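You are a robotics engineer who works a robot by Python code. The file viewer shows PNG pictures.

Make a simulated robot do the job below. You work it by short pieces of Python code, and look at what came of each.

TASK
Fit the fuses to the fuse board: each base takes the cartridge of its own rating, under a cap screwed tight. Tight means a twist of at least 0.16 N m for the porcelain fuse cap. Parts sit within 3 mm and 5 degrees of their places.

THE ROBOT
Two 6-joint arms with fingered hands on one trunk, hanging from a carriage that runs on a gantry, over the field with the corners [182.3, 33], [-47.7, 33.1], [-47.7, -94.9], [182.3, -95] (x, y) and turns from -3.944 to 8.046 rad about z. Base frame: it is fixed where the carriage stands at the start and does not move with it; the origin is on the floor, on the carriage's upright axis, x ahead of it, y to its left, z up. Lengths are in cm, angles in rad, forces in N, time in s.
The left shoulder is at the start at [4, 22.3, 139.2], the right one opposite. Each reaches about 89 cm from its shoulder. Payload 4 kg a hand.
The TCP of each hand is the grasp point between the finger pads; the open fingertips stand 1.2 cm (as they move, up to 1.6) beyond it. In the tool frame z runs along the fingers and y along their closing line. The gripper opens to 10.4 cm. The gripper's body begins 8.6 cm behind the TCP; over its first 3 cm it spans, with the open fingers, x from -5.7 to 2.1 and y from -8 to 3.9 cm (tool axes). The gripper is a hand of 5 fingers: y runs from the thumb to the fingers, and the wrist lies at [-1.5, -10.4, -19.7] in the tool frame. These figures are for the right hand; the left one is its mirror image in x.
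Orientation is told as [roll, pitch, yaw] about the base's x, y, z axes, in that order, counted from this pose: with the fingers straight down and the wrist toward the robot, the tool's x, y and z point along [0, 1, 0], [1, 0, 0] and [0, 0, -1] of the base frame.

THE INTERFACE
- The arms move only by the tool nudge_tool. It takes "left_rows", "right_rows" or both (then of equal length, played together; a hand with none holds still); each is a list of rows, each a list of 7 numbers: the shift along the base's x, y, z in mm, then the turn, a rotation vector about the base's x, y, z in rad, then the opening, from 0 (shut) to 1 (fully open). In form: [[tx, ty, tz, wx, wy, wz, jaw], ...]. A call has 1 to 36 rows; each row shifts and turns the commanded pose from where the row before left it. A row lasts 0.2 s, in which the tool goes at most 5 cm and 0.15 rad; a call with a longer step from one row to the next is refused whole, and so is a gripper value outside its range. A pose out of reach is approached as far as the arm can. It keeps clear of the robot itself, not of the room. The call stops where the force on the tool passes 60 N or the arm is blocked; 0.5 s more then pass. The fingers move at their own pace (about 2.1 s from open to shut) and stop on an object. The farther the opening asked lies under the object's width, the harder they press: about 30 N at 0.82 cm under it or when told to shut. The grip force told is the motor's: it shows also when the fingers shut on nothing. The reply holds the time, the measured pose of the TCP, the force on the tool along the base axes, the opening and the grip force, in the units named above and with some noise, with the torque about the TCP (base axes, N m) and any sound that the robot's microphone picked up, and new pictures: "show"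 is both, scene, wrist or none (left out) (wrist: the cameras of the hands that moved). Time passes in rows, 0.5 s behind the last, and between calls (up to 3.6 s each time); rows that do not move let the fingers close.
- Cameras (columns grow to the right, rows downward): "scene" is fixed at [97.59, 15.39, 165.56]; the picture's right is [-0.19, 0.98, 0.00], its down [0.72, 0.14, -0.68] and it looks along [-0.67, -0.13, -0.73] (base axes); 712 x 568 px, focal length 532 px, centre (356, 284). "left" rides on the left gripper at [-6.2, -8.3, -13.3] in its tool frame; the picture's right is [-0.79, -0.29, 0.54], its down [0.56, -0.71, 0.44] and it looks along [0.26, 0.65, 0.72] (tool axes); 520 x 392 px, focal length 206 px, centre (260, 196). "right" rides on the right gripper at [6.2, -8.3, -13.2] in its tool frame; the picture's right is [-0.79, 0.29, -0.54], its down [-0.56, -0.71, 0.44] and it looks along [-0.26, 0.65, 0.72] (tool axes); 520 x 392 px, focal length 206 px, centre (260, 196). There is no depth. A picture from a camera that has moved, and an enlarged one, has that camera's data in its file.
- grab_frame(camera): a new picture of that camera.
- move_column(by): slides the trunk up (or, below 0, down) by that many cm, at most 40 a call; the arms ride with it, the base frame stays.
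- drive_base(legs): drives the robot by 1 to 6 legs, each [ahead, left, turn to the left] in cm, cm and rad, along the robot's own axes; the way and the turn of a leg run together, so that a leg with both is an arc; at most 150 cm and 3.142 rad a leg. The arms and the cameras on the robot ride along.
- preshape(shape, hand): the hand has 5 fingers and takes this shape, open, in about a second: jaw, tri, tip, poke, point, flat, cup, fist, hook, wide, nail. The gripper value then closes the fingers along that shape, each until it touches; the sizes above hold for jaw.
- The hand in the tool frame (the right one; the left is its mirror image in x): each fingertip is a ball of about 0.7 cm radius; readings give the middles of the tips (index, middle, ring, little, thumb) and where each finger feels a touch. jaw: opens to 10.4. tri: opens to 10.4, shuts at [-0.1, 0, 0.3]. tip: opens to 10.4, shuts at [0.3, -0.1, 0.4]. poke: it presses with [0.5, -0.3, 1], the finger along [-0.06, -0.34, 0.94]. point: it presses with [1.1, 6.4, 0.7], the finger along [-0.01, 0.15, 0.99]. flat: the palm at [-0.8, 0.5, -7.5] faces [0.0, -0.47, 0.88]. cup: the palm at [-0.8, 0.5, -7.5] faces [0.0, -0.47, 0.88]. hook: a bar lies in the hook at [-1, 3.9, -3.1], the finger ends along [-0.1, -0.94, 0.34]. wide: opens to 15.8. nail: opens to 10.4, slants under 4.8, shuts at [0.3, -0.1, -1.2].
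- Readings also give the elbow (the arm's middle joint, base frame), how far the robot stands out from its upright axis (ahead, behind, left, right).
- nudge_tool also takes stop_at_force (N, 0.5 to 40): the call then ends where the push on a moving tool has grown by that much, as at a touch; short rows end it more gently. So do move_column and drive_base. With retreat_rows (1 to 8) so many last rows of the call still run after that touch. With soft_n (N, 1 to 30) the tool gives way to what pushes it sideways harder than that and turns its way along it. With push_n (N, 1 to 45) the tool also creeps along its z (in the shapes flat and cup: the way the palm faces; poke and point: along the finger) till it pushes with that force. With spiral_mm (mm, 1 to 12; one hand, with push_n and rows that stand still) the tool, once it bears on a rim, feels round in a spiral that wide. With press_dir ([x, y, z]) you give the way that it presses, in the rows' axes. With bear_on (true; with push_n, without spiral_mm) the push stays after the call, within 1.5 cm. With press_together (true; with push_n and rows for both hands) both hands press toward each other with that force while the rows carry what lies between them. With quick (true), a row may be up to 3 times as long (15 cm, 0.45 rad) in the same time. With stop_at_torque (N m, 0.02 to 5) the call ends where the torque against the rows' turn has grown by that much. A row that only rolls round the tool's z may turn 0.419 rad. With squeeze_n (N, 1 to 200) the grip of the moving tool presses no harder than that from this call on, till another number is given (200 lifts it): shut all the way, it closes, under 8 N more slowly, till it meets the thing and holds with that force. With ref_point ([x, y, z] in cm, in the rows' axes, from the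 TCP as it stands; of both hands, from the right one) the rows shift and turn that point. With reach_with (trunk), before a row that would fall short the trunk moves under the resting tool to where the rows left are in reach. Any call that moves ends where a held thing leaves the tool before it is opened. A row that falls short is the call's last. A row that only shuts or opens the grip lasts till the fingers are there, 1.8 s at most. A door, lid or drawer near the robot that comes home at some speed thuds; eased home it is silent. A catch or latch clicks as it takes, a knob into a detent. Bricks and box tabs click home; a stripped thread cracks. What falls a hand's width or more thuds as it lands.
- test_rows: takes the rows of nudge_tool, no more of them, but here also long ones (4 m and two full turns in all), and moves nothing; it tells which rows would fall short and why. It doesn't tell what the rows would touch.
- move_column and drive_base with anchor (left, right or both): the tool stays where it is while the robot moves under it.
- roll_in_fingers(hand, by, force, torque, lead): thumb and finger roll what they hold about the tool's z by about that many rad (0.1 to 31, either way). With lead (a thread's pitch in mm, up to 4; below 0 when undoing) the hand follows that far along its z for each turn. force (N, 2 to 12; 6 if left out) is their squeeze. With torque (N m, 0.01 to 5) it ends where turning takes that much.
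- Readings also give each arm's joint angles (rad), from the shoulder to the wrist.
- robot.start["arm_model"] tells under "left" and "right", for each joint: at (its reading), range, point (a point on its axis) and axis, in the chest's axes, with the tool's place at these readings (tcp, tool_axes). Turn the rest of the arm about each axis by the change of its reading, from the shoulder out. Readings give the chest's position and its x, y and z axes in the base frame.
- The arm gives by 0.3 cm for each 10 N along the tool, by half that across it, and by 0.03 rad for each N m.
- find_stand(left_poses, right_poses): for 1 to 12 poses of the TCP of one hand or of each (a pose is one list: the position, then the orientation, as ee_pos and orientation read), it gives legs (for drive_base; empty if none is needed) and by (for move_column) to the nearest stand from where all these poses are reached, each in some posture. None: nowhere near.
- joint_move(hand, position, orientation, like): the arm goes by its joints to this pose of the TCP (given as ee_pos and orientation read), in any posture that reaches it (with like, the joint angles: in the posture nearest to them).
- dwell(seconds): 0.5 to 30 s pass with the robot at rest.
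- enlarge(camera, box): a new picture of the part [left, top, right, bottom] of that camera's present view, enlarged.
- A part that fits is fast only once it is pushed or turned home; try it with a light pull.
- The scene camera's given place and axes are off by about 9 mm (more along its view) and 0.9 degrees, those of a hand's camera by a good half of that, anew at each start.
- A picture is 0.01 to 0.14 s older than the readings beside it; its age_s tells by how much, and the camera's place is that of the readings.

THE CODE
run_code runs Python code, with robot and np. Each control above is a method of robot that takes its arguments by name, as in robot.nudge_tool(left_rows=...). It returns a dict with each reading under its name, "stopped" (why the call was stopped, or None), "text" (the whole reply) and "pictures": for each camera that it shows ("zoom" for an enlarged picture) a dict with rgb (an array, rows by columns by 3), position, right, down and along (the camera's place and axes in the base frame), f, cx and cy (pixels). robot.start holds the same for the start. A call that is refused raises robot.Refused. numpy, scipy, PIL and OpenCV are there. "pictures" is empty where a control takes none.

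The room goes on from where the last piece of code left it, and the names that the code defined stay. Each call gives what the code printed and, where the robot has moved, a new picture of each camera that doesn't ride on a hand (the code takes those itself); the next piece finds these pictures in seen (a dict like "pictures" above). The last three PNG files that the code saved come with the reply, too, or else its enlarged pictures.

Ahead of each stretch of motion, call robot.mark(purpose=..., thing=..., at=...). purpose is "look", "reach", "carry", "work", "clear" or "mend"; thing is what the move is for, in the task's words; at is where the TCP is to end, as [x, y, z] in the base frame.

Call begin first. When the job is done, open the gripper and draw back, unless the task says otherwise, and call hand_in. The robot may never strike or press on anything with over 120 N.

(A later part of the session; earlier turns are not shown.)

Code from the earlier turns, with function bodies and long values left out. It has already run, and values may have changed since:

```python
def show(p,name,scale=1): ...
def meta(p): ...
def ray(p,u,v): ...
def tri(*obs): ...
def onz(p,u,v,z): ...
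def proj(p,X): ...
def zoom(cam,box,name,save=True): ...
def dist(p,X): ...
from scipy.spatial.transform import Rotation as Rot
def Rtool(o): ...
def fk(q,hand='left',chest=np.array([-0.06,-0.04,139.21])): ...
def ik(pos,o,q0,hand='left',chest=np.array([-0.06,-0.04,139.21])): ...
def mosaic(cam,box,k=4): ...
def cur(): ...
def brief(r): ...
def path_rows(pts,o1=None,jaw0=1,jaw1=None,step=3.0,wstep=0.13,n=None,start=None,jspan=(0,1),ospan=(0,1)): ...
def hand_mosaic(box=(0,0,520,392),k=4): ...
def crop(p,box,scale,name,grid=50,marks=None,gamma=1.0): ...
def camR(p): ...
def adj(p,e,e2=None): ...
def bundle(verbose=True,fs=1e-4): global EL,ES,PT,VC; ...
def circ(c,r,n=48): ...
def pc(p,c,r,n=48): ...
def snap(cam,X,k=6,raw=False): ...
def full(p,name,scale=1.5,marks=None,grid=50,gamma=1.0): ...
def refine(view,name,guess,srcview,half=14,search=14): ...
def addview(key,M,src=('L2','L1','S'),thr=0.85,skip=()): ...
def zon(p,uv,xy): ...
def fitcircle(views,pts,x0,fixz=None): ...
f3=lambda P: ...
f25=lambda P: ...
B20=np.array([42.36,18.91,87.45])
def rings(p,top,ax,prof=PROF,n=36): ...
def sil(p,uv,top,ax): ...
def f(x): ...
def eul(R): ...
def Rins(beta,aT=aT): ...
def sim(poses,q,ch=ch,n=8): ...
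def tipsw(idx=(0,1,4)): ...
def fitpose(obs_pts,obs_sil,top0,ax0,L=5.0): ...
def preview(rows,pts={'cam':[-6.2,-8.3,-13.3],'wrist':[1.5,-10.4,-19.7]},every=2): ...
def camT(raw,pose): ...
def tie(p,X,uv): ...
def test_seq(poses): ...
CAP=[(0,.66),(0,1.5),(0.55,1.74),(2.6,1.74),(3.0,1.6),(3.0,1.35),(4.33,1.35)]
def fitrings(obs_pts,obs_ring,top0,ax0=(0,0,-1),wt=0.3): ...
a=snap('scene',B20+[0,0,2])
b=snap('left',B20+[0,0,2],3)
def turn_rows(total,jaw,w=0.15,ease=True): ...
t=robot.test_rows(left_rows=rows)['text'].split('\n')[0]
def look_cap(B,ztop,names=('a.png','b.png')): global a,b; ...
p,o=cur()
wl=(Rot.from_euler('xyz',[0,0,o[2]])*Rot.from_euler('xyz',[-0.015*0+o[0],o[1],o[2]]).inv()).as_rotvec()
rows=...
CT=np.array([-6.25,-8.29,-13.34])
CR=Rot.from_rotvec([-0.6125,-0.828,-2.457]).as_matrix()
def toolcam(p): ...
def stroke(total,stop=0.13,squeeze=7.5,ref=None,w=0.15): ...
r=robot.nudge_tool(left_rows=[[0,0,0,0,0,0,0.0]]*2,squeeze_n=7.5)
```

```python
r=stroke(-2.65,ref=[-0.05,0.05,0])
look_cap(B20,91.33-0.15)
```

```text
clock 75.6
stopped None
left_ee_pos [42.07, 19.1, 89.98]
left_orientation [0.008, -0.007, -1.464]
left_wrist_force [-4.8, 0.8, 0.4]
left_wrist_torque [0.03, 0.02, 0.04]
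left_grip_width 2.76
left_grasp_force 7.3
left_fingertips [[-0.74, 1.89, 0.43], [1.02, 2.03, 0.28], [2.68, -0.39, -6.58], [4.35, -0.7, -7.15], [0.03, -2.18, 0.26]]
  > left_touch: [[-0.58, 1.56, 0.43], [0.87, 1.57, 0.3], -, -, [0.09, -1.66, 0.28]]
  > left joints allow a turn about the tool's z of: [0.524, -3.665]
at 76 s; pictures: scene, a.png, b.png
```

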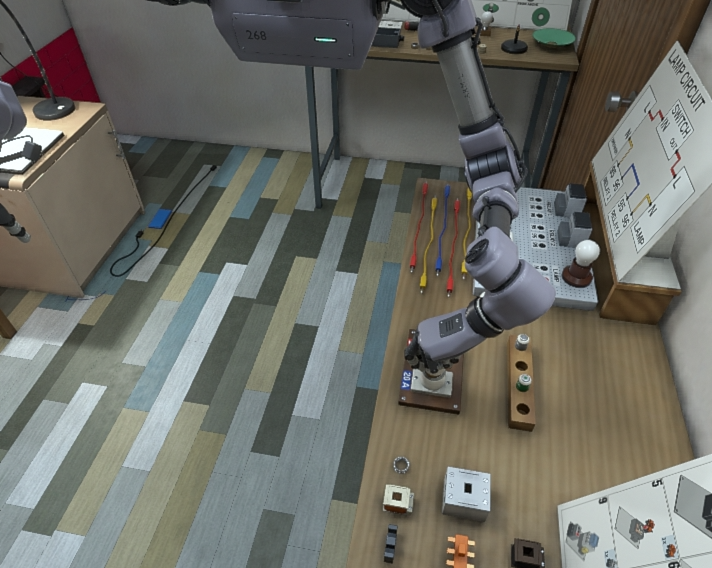

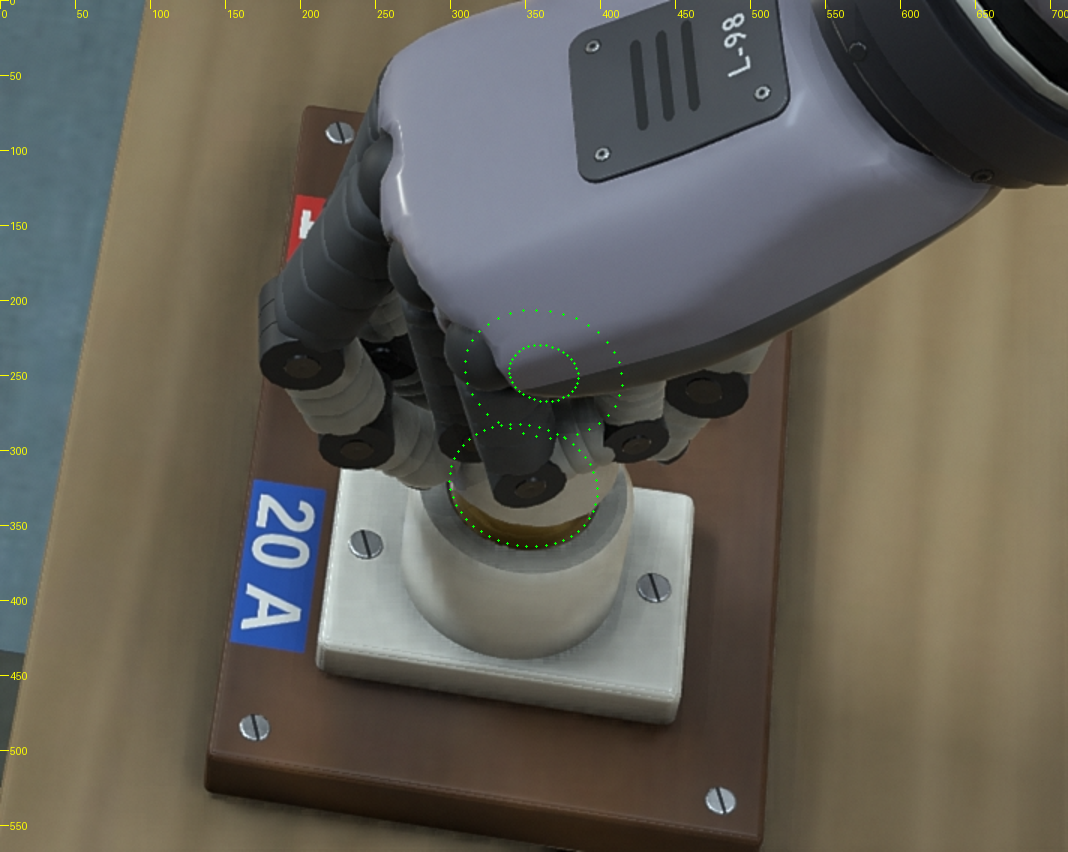

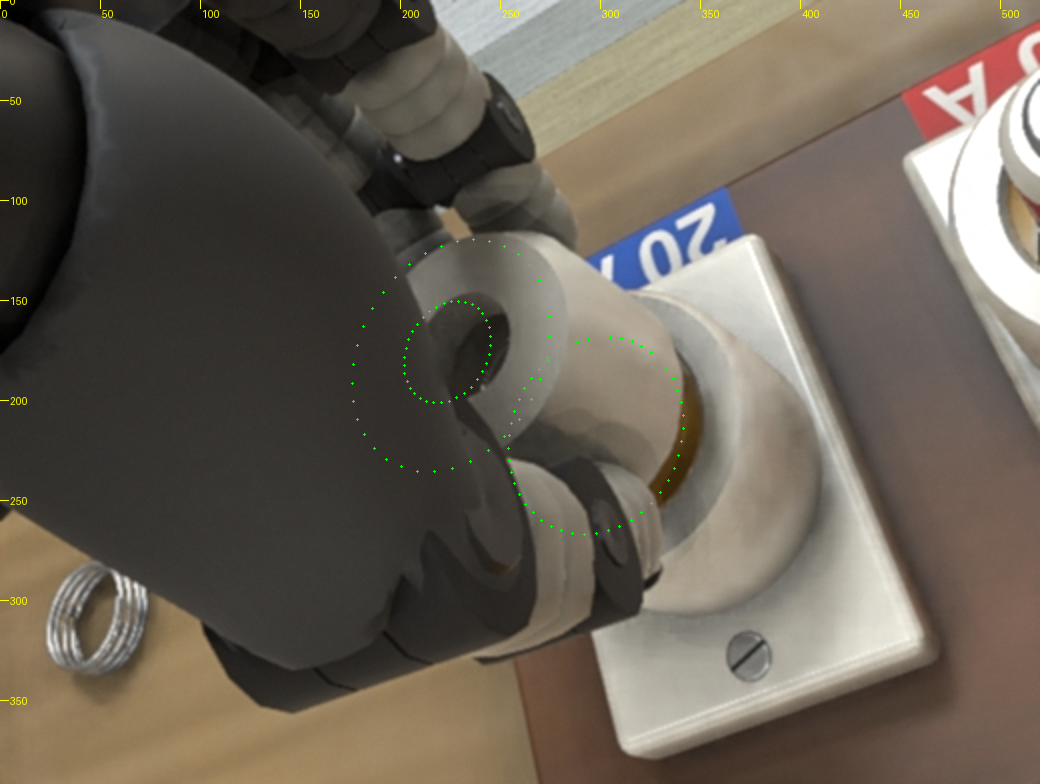

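```python
def regrip(back=2.65,shift=(0,0,0),squeeze=7.5,close=True):
    n=int(np.ceil((back-0.12)/0.34))+1;v=np.ones(n);v[0]=0.75 if n>1 else 1;v[-1]=0.3
    if n>2: v[-2]=0.7
    v*=(back-0.12)/v.sum()
    rows=[[0,0,0,0,0,0,0.44],[*map(float,shift),0,0,0.12,0.44]]+[[0,0,0,0,0,float(w),0.44] for w in v]
    if close: rows+=[[0,0,0,0,0,0,0.44],[0,0,0,0,0,0,0.0],[0,0,0,0,0,0,0.0]]
    t=robot.test_rows(left_rows=rows)['text'].split('\n')[0]
    assert t.startswith('every'),t
    r=robot.nudge_tool(left_rows=rows,squeeze_n=squeeze);brief(r);return r
r=regrip(2.65)
assert r['stopped'] is None and r['left_grasp_force']>3
r=stroke(-2.65)
look_cap(B20,91.03)
```

```text
clock 81.5
stopped None
left_ee_pos [42.16, 18.91, 90.19]
left_orientation [0.011, -0.003, 1.187]
left_wrist_force [0.1, 0.1, -0.6]
left_wrist_torque [0.05, 0.0, 0.04]
left_grip_width 2.91
left_grasp_force 7.0
left_fingertips [[-0.72, 2.06, 0.37], [1.01, 2.06, 0.35], [2.64, -0.66, -5.87], [4.17, -1.01, -6.5], [-0.03, -2.31, 0.3]]
  > left_mean force: [0.03, -0.13, 0.04]
  > left_touch: [[-0.54, 1.61, 0.37], [0.69, 1.59, 0.32], -, -, [0.21, -1.65, 0.27]]
  > left joints allow a turn about the tool's z of: [3.142, -0.873]
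clock 85.7
stopped None
left_ee_pos [42.08, 19.1, 89.94]
left_orientation [0.009, -0.011, -1.468]
left_wrist_force [-2.5, -0.3, 0.4]
left_wrist_torque [0.02, -0.01, 0.02]
left_grip_width 2.83
left_grasp_force 7.7
left_fingertips [[-0.68, 2.03, 0.38], [1.03, 2.02, 0.31], [2.64, -0.43, -6.59], [4.26, -0.64, -7.1], [-0.03, -2.31, 0.3]]
  > left_touch: [[-0.45, 1.59, 0.43], [0.87, 1.65, 0.31], -, -, [0.07, -1.74, 0.29]]
  > left joints allow a turn about the tool's z of: [0.524, -3.665]
at 86 s; pictures: scene, a.png, b.png
```

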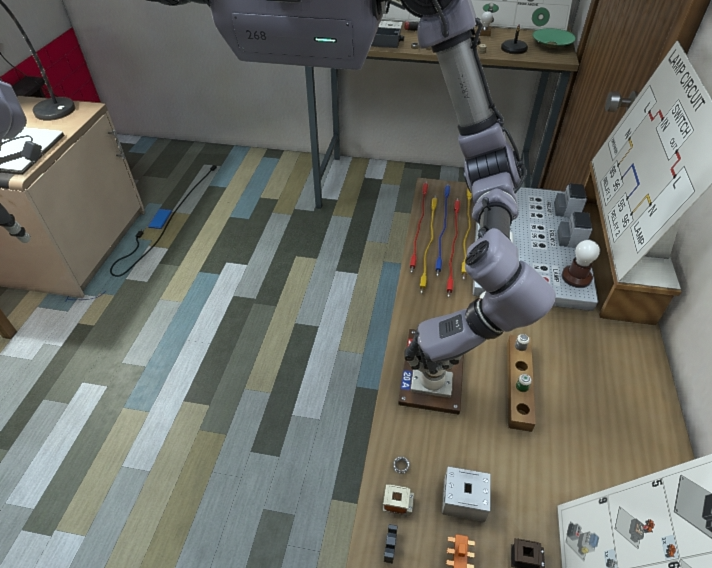

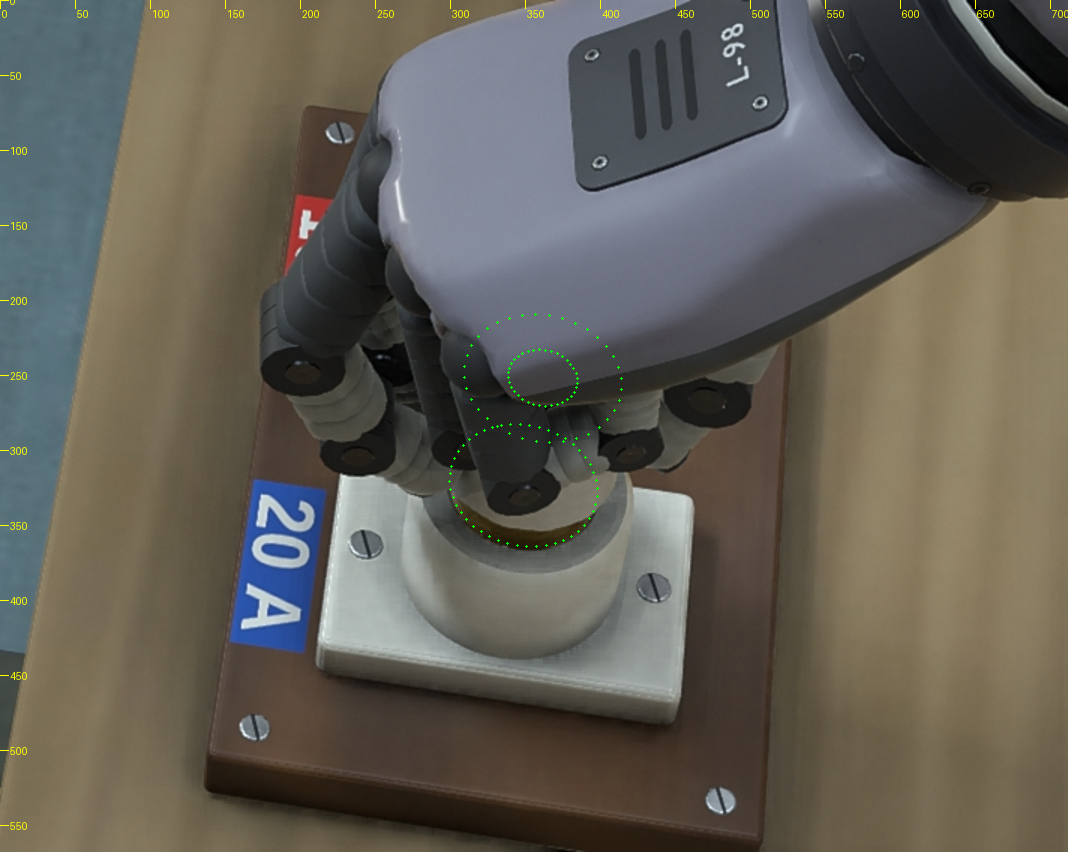

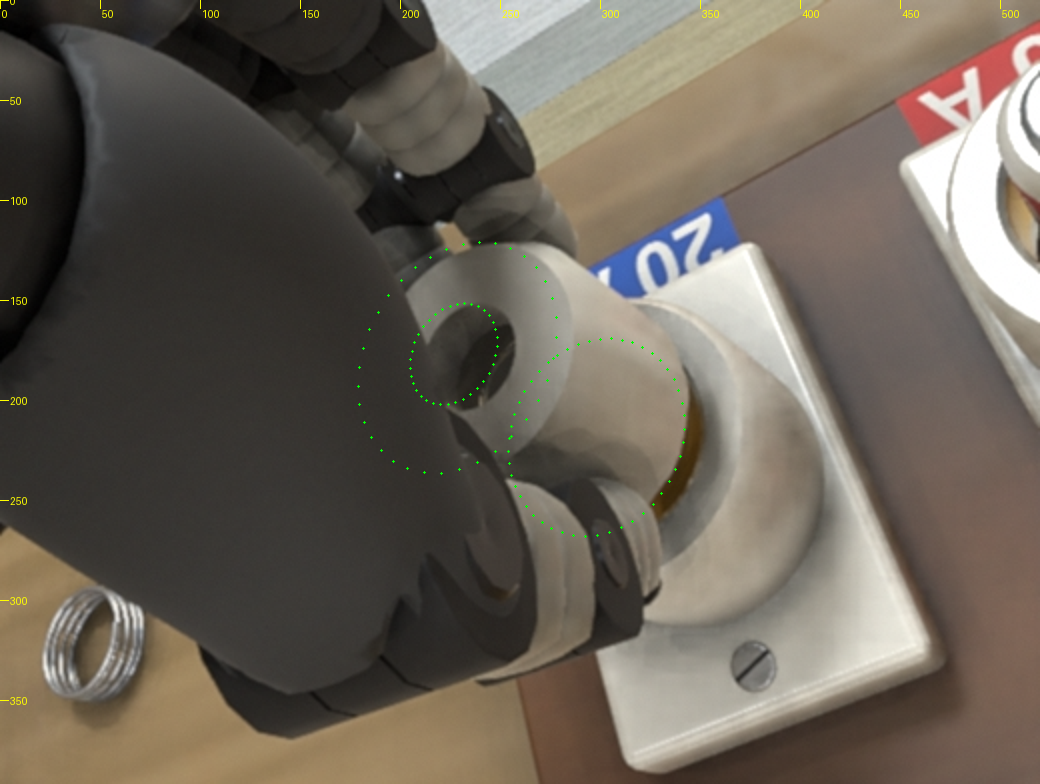

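```python
r=regrip(2.65,shift=(-0.4,0,0))
assert r['stopped'] is None and r['left_grasp_force']>3
r=stroke(-2.65)
look_cap(B20,90.88)
```

```text
clock 91.1
stopped None
left_ee_pos [42.18, 19.06, 89.81]
left_orientation [0.007, 0.001, 1.182]
left_wrist_force [0.1, 0.7, 0.0]
left_wrist_torque [-0.03, -0.02, 0.01]
left_grip_width 2.77
left_grasp_force 5.2
left_fingertips [[-0.68, 2.03, 0.38], [1.06, 2.09, 0.43], [2.64, -0.71, -6.13], [4.25, -0.96, -6.67], [-0.03, -2.31, 0.3]]
  > left_mean force: [0.24, 0.64, -0.06]
  > left_touch: [[-0.46, 1.63, 0.41], [0.74, 1.6, 0.41], -, -, [0.17, -1.67, 0.28]]
  > left joints allow a turn about the tool's z of: [3.142, -0.873]
clock 95.3
stopped None
left_ee_pos [42.06, 19.06, 89.74]
left_orientation [0.005, -0.007, -1.467]
left_wrist_force [-0.2, -0.2, -0.4]
left_wrist_torque [0.0, 0.03, 0.06]
left_grip_width 2.74
left_grasp_force 6.8
left_fingertips [[-0.68, 2.03, 0.38], [1.0, 2.05, 0.39], [2.68, -0.51, -6.49], [4.3, -0.64, -6.98], [-0.03, -2.31, 0.3]]
  > left_touch: [[-0.49, 1.49, 0.42], [0.73, 1.64, 0.39], -, -, [0.0, -1.74, 0.29]]
  > left joints allow a turn about the tool's z of: [0.524, -3.665]
at 95 s; pictures: scene, a.png, b.png
```

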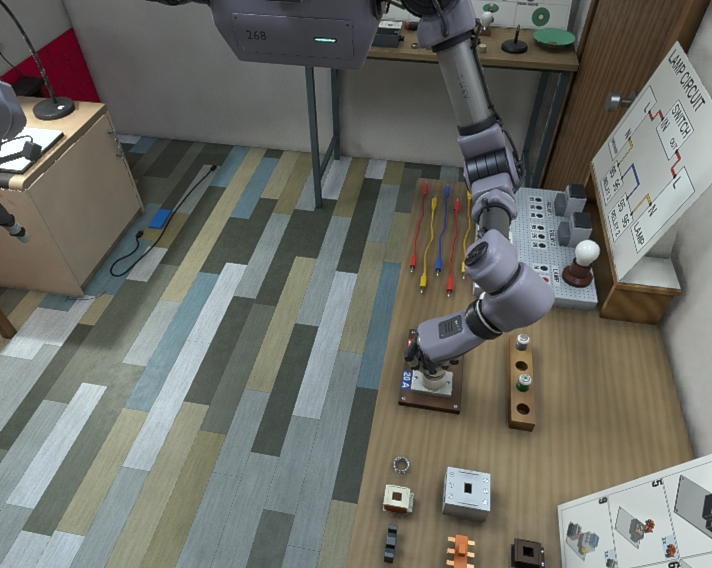

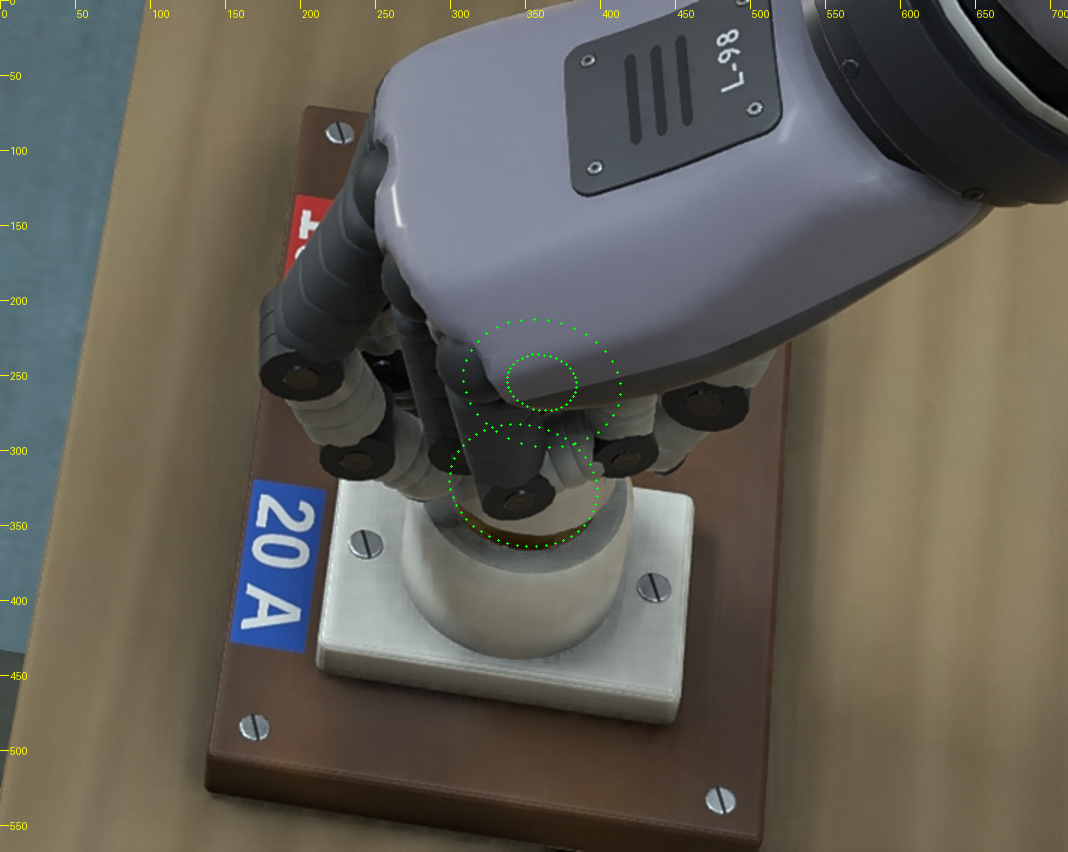

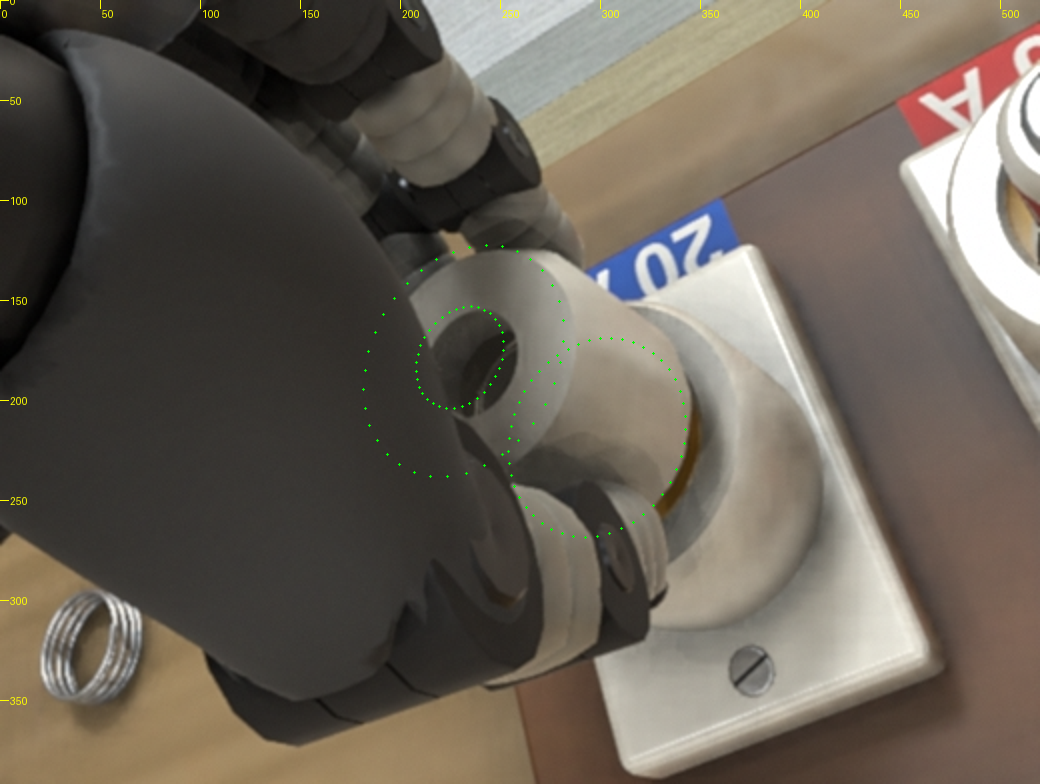

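```python
r=regrip(2.65,squeeze=10)
assert r['stopped'] is None and r['left_grasp_force']>3
r=stroke(-2.65)
look_cap(B20,90.73)
```

```text
clock 100.4
stopped None
left_ee_pos [42.11, 19.03, 89.78]
left_orientation [0.008, -0.01, 1.179]
left_wrist_force [0.3, -0.1, 0.5]
left_wrist_torque [0.01, -0.03, 0.02]
left_grip_width 2.8
left_grasp_force 7.8
left_fingertips [[-0.72, 2.19, 0.43], [1.02, 2.15, 0.36], [2.64, -0.69, -5.83], [4.17, -0.97, -6.47], [-0.01, -2.21, 0.32]]
  > left_mean force: [-0.03, 0.28, 0.06]
  > left_touch: [[-0.56, 1.73, 0.37], [0.77, 1.68, 0.36], -, -, [-0.02, -1.63, 0.25]]
  > left joints allow a turn about the tool's z of: [3.142, -1.047]
clock 104.7
stopped None
left_ee_pos [41.96, 19.06, 89.64]
left_orientation [0.009, -0.003, -1.472]
left_wrist_force [1.1, 0.2, 0.0]
left_wrist_torque [0.03, -0.01, 0.01]
left_grip_width 2.79
left_grasp_force 6.9
left_fingertips [[-0.75, 2.1, 0.35], [1.03, 2.06, 0.3], [2.72, -0.41, -6.57], [4.32, -0.7, -7.0], [-0.01, -2.21, 0.32]]
  > left_touch: [[-0.47, 1.56, 0.3], [0.7, 1.6, 0.38], -, -, [0.14, -1.69, 0.33]]
  > left joints allow a turn about the tool's z of: [0.524, -3.665]
at 105 s; pictures: scene, a.png, b.png
```

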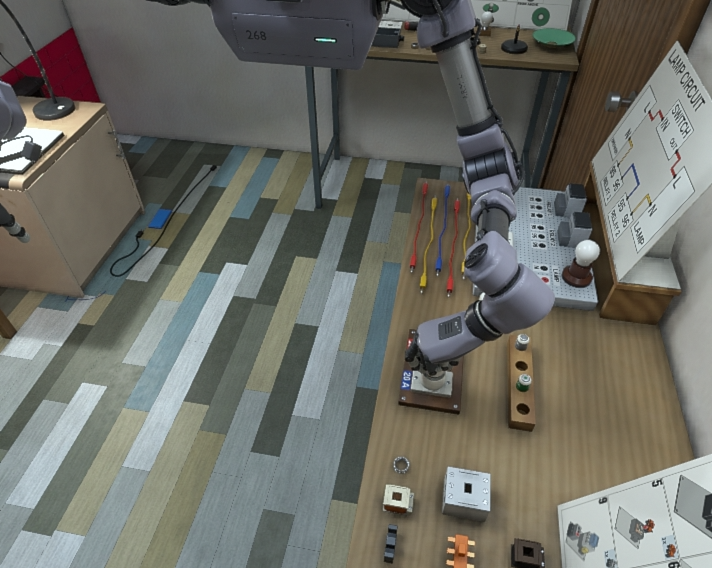

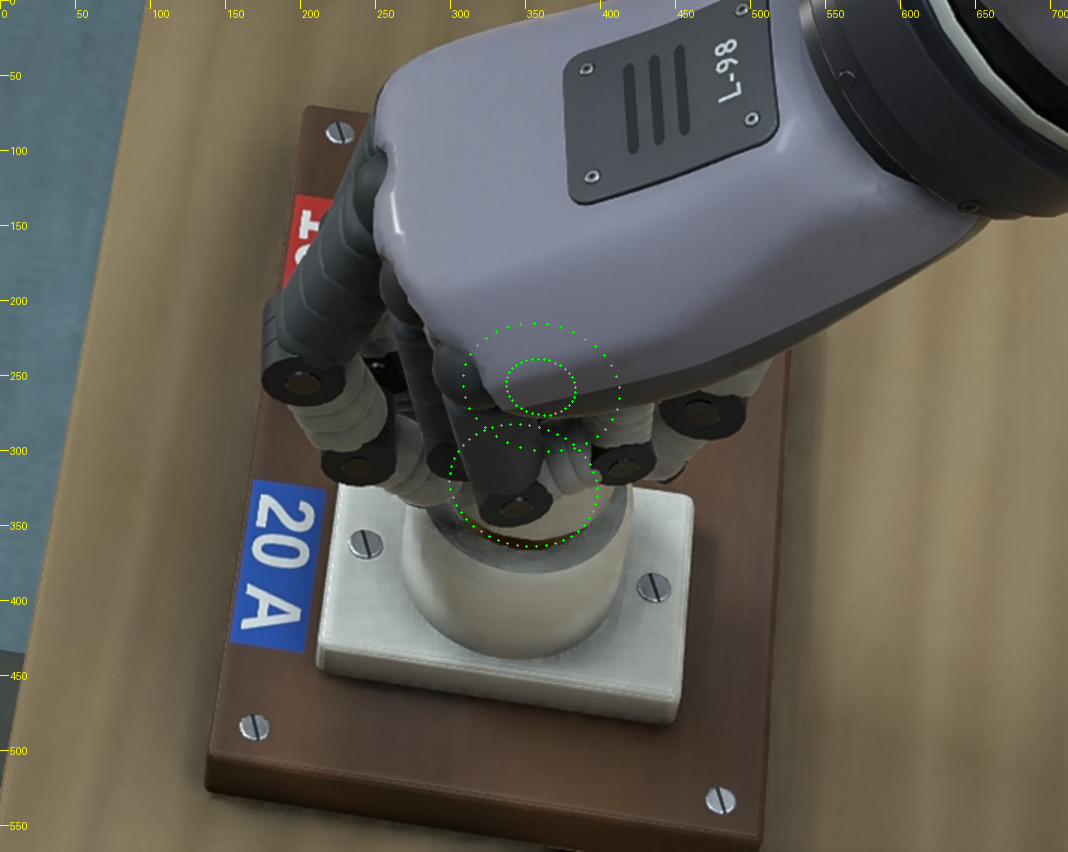

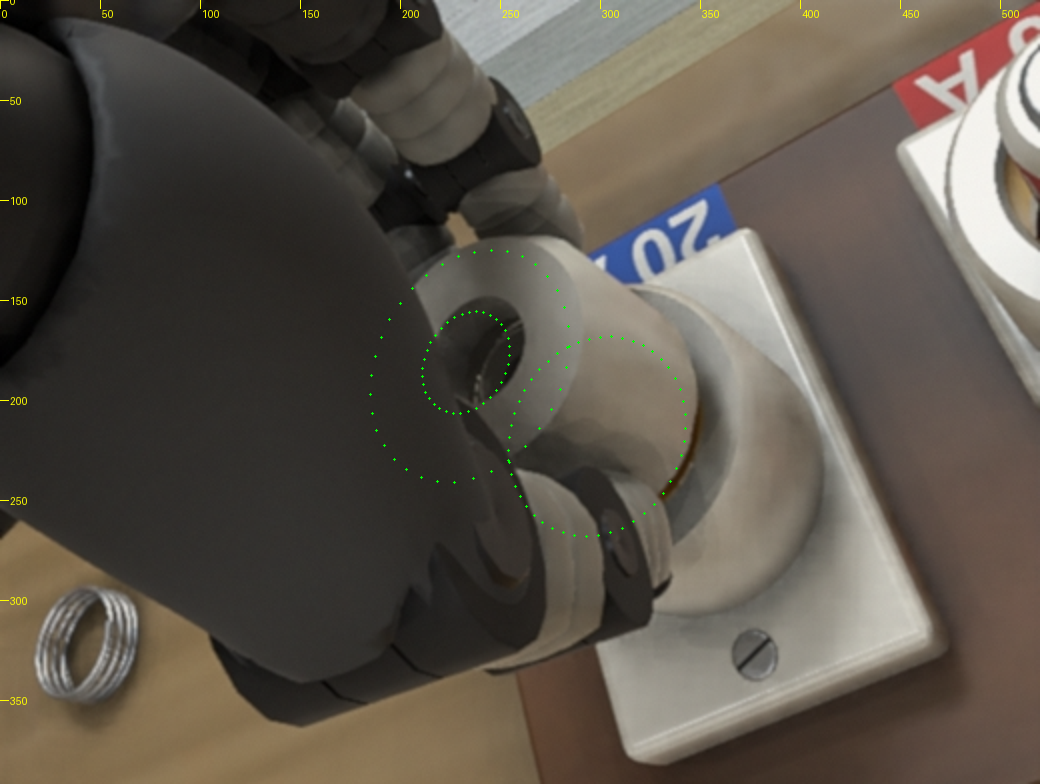

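```python
r=regrip(2.65,squeeze=12)
assert r['stopped'] is None and r['left_grasp_force']>3
r=stroke(-2.65,w=0.13)
look_cap(B20,90.6)
```

```text
clock 110.0
stopped None
left_ee_pos [42.13, 18.99, 89.55]
left_orientation [0.003, -0.004, 1.177]
left_wrist_force [2.2, 0.1, -0.2]
left_wrist_torque [0.03, 0.01, 0.0]
left_grip_width 2.7
left_grasp_force 12.2
left_fingertips [[-0.69, 2.08, 0.38], [1.0, 2.11, 0.32], [2.67, -0.64, -6.11], [4.15, -0.98, -6.71], [-0.01, -2.21, 0.32]]
  > left_mean force: [0.4, 0.43, -0.06]
  > left_touch: [[-0.49, 1.55, 0.39], [0.65, 1.63, 0.31], -, -, [0.19, -1.61, 0.28]]
  > left joints allow a turn about the tool's z of: [3.142, -1.047]
clock 114.8
stopped None
left_ee_pos [42.0, 19.05, 89.4]
left_orientation [0.01, -0.005, -1.473]
left_wrist_force [-1.1, 1.4, 2.1]
left_wrist_torque [-0.02, -0.01, -0.01]
left_grip_width 2.7
left_grasp_force 11.8
left_fingertips [[-0.73, 2.03, 0.45], [1.03, 2.0, 0.32], [2.72, -0.42, -6.58], [4.23, -0.76, -7.06], [0.07, -2.15, 0.27]]
  > left_touch: [[-0.54, 1.58, 0.46], [0.8, 1.61, 0.34], -, -, [0.12, -1.74, 0.31]]
  > left joints allow a turn about the tool's z of: [0.524, -3.665]
at 115 s; pictures: scene, a.png, b.png
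```

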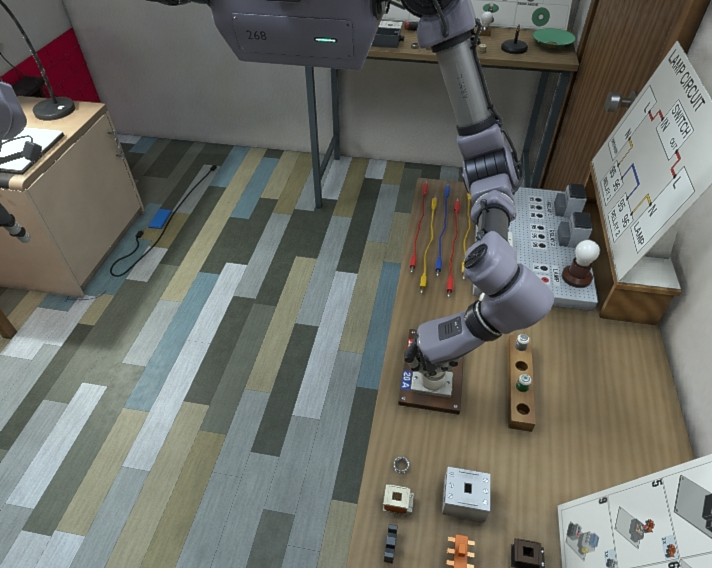

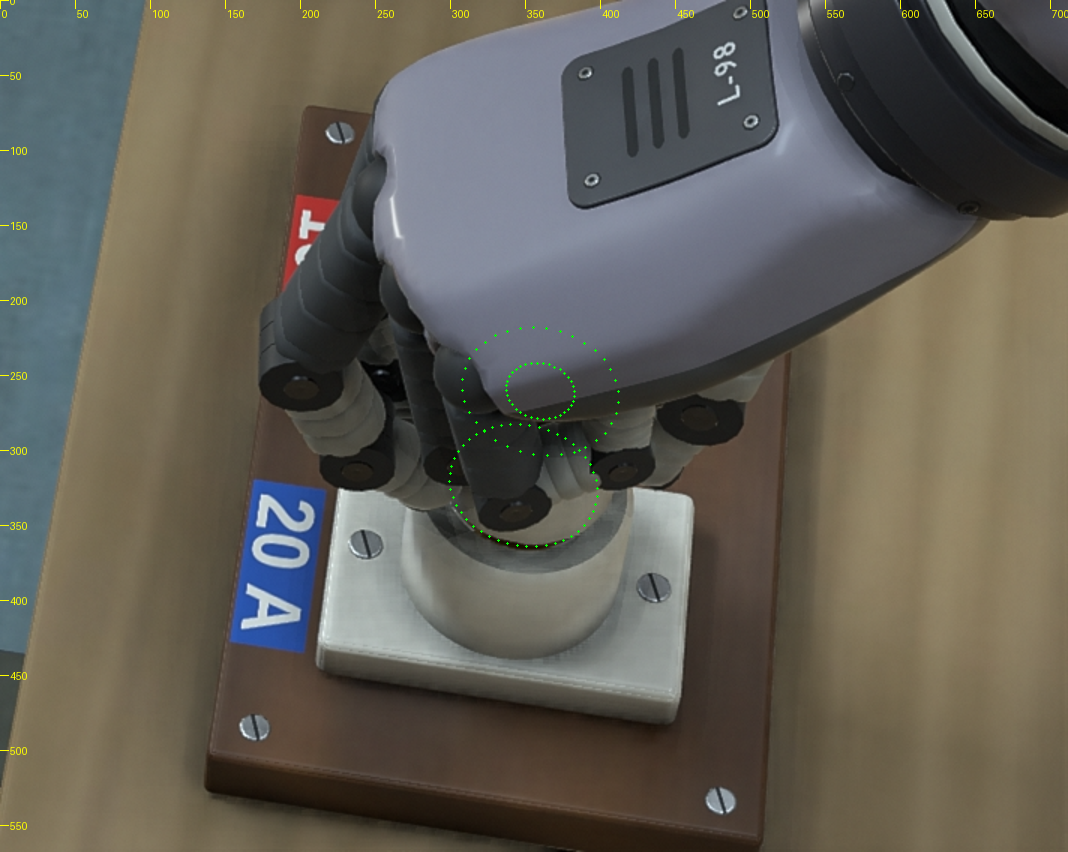

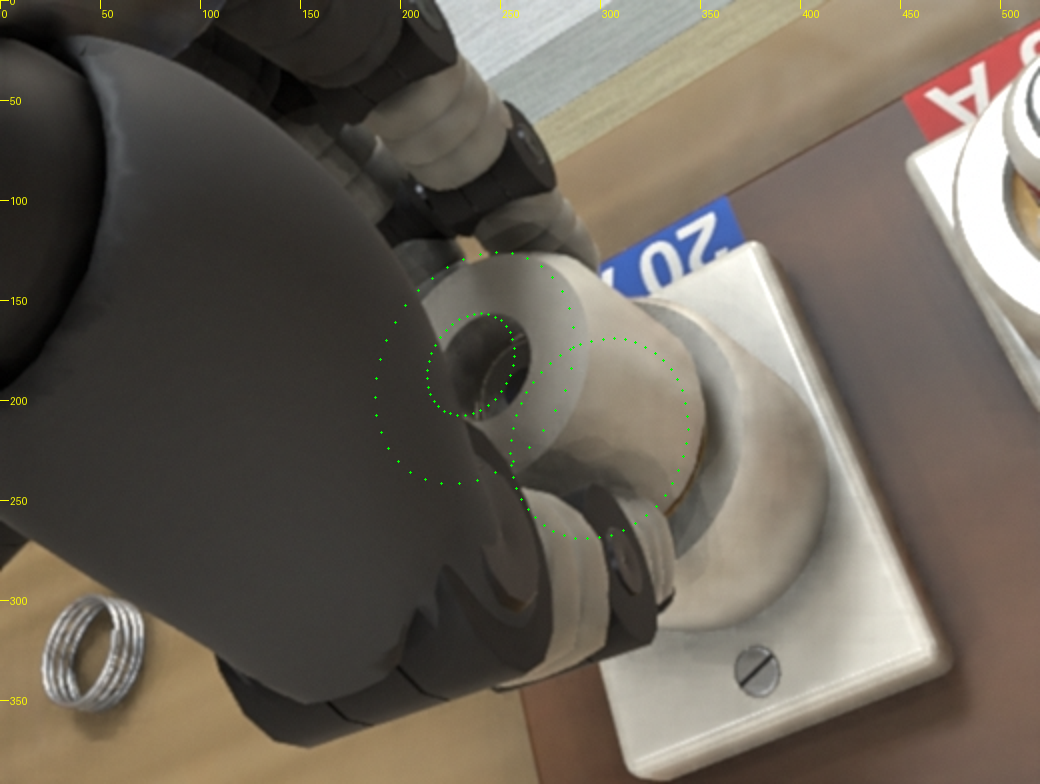

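```python
r=regrip(2.65,squeeze=12)
assert r['stopped'] is None and r['left_grasp_force']>3
r=stroke(-2.65,w=0.12)
look_cap(B20,90.45)
```

```text
clock 120.3
stopped None
left_ee_pos [42.24, 18.98, 89.18]
left_orientation [0.003, -0.004, 1.175]
left_wrist_force [0.8, 0.3, -0.2]
left_wrist_torque [0.02, -0.02, 0.02]
left_grip_width 2.75
left_grasp_force 9.7
left_fingertips [[-0.67, 2.03, 0.42], [1.0, 1.97, 0.4], [2.62, -0.72, -6.12], [4.19, -0.99, -6.73], [-0.03, -2.15, 0.31]]
  > left_mean force: [0.41, 0.35, 0.15]
  > left_touch: [[-0.52, 1.63, 0.45], [0.71, 1.58, 0.43], -, -, [-0.04, -1.69, 0.29]]
  > left joints allow a turn about the tool's z of: [3.142, -1.047]
clock 125.5
stopped None
left_ee_pos [42.3, 19.0, 89.18]
left_orientation [0.006, -0.008, -1.472]
left_wrist_force [1.0, 0.1, 0.6]
left_wrist_torque [0.04, 0.01, 0.1]
left_grip_width 2.63
left_grasp_force 12.1
left_fingertips [[-0.67, 1.99, 0.34], [1.02, 1.82, 0.35], [2.71, -0.49, -6.63], [4.32, -0.7, -7.14], [-0.13, -2.24, 0.3]]
  > left_touch: [[-0.51, 1.6, 0.33], [0.66, 1.47, 0.38], -, -, [-0.06, -1.7, 0.29]]
  > left joints allow a turn about the tool's z of: [0.524, -3.665]
at 125 s; pictures: scene, a.png, b.png
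```

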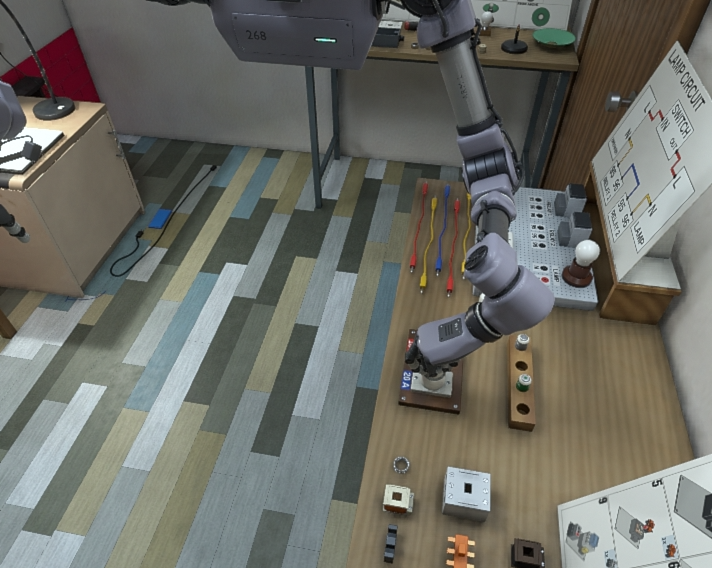

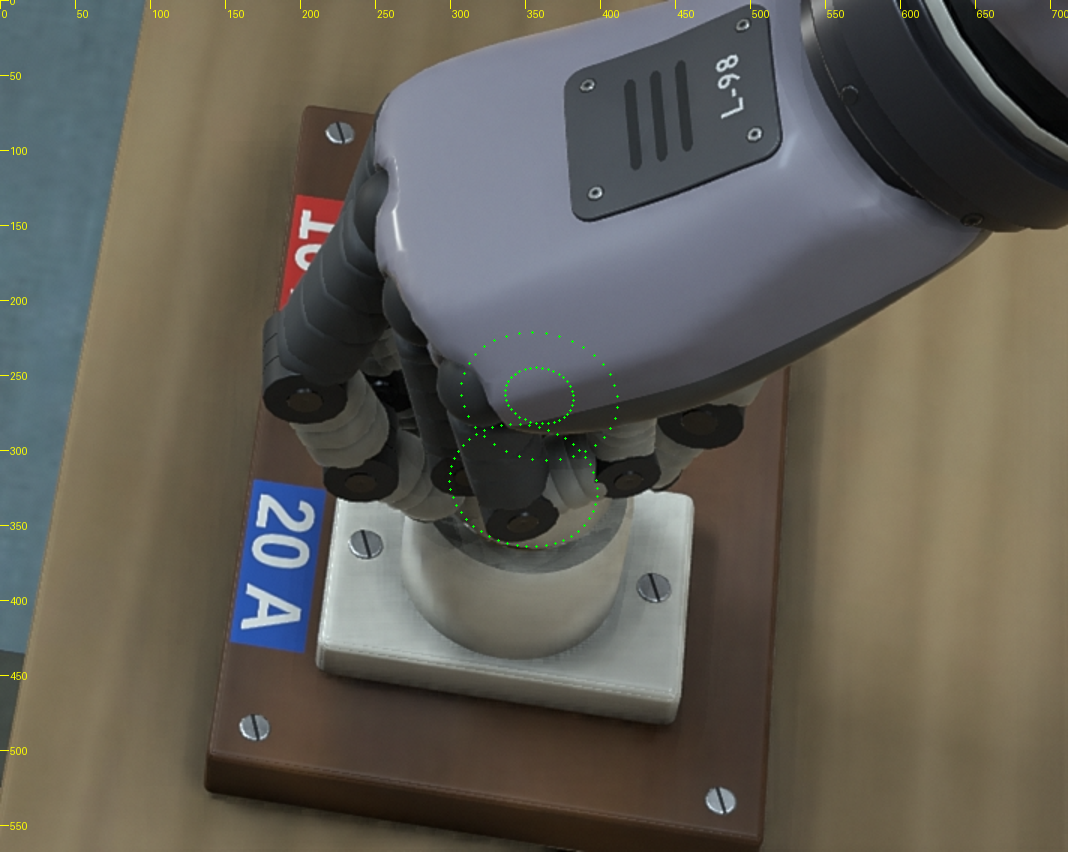

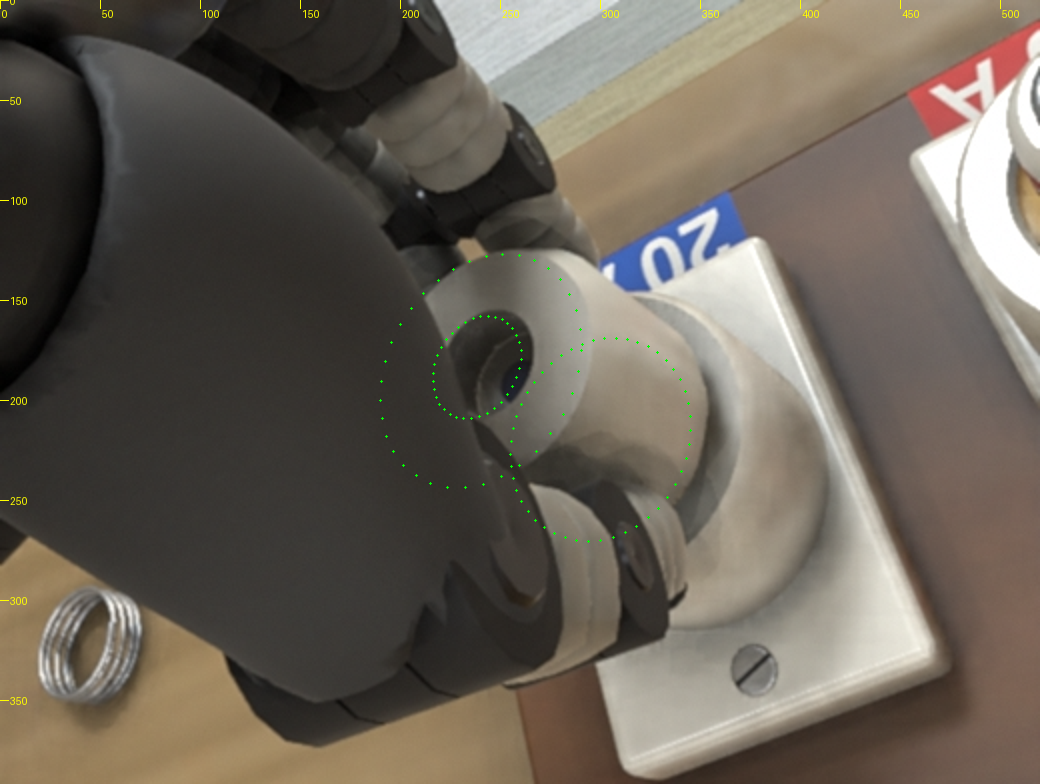

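```python
rows=[[0,0,0,0,0,-0.04,0.0]]*10
print(robot.test_rows(left_rows=rows)['text'].split('\n')[0])
r=robot.nudge_tool(left_rows=rows,stop_at_torque=0.14);brief(r)
look_cap(B20,90.45)
```

```text
every row is in reach
clock 128.3
stopped stopped in row 8 (left hand): the torque grew by the amount asked; the commanded pose is now the measured one
left_ee_pos [42.3, 18.99, 89.15]
left_orientation [0.011, -0.006, -1.736]
left_wrist_force [0.1, 0.3, 1.0]
left_wrist_torque [-0.01, -0.01, 0.19]
left_grip_width 2.72
left_grasp_force 11.8
left_fingertips [[-0.67, 1.99, 0.34], [1.02, 1.82, 0.35], [2.71, -0.49, -6.63], [4.32, -0.7, -7.14], [-0.13, -2.24, 0.3]]
  > left_touch: [[-0.66, 1.6, 0.39], [0.77, 1.66, 0.41], -, -, [-0.12, -1.63, 0.26]]
  > left joints allow a turn about the tool's z of: [0.175, -3.84]
  > stopped in row 8 (left hand): the torque grew by the amount asked; the commanded pose is now the measured one
at 128 s; pictures: scene, a.png, b.png
```

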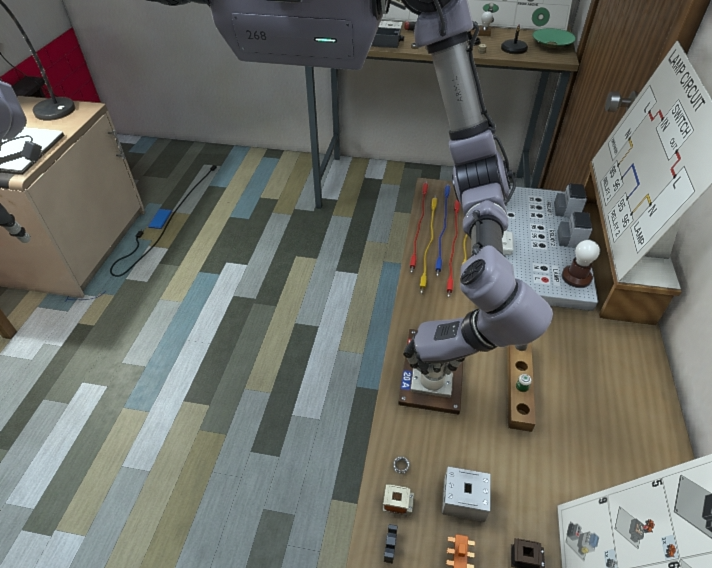

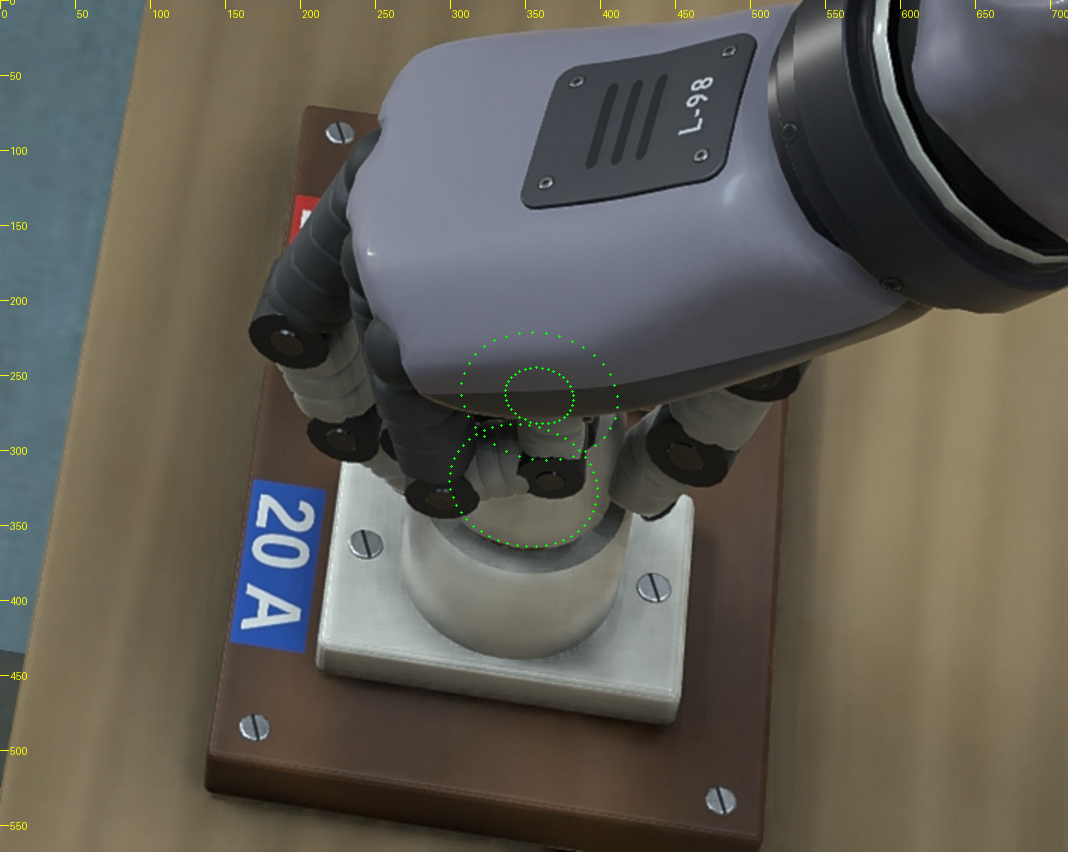

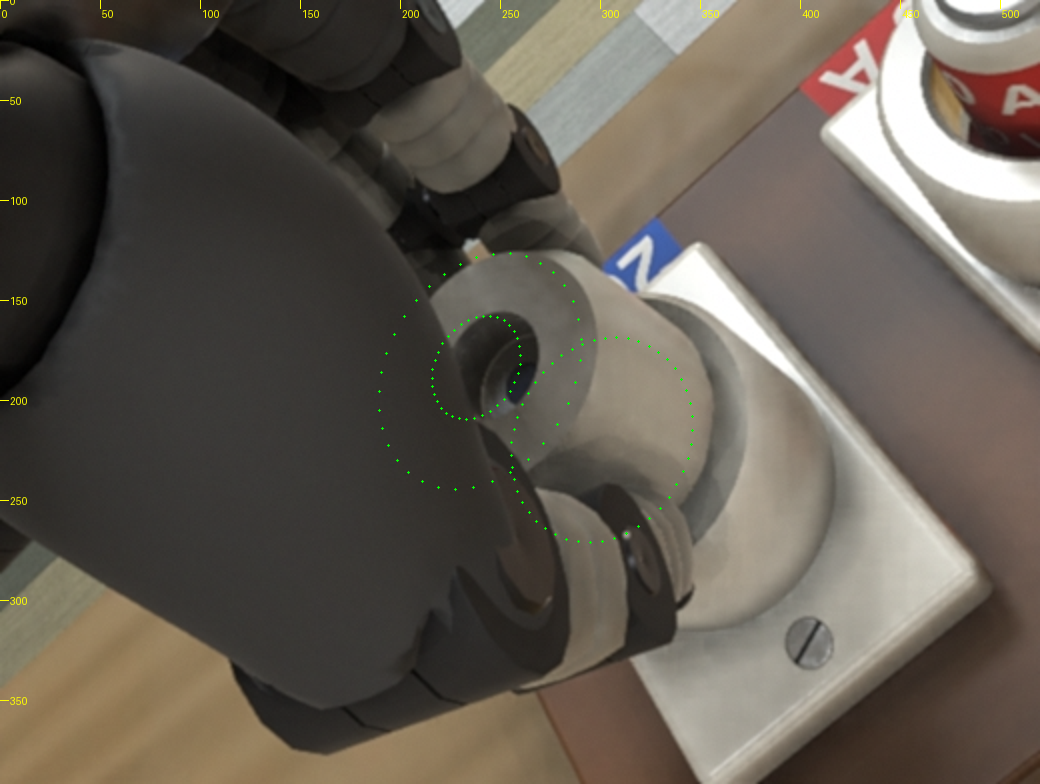

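```python
rows=[[0,0,0,0,0,-0.03,0.0]]*4
print(robot.test_rows(left_rows=rows)['text'].split('\n')[0])
r=robot.nudge_tool(left_rows=rows,stop_at_torque=0.11);brief(r)
r=robot.dwell(seconds=0.5);brief(r)
look_cap(B20,90.42)
```

```text
every row is in reach
clock 130.1
stopped None
left_ee_pos [42.29, 19.0, 89.14]
left_orientation [0.012, -0.008, -1.85]
left_wrist_force [-0.2, 0.3, 0.2]
left_wrist_torque [-0.01, 0.0, 0.3]
left_grip_width 2.76
left_grasp_force 12.1
left_fingertips [[-0.67, 1.99, 0.34], [1.02, 1.82, 0.35], [2.71, -0.49, -6.63], [4.32, -0.7, -7.14], [-0.13, -2.24, 0.3]]
  > left_touch: [[-0.63, 1.6, 0.38], [0.65, 1.51, 0.44], -, -, [-0.05, -1.71, 0.33]]
  > left joints allow a turn about the tool's z of: [0.0, -4.014]
clock 130.6
stopped None
left_ee_pos [42.28, 19.0, 89.16]
left_orientation [0.012, -0.008, -1.85]
left_wrist_force [-1.4, 0.1, 0.6]
left_wrist_torque [0.02, 0.02, 0.32]
left_grip_width 2.67
left_grasp_force 11.7
left_fingertips [[-0.67, 1.99, 0.34], [1.02, 1.82, 0.35], [2.71, -0.49, -6.63], [4.32, -0.7, -7.14], [-0.13, -2.24, 0.3]]
  > left_mean force: [-0.38, -0.12, 0.11]
  > left_touch: [[-0.63, 1.64, 0.31], [0.66, 1.63, 0.44], -, -, [0.0, -1.74, 0.33]]
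at 131 s; pictures: scene, a.png, b.png
```

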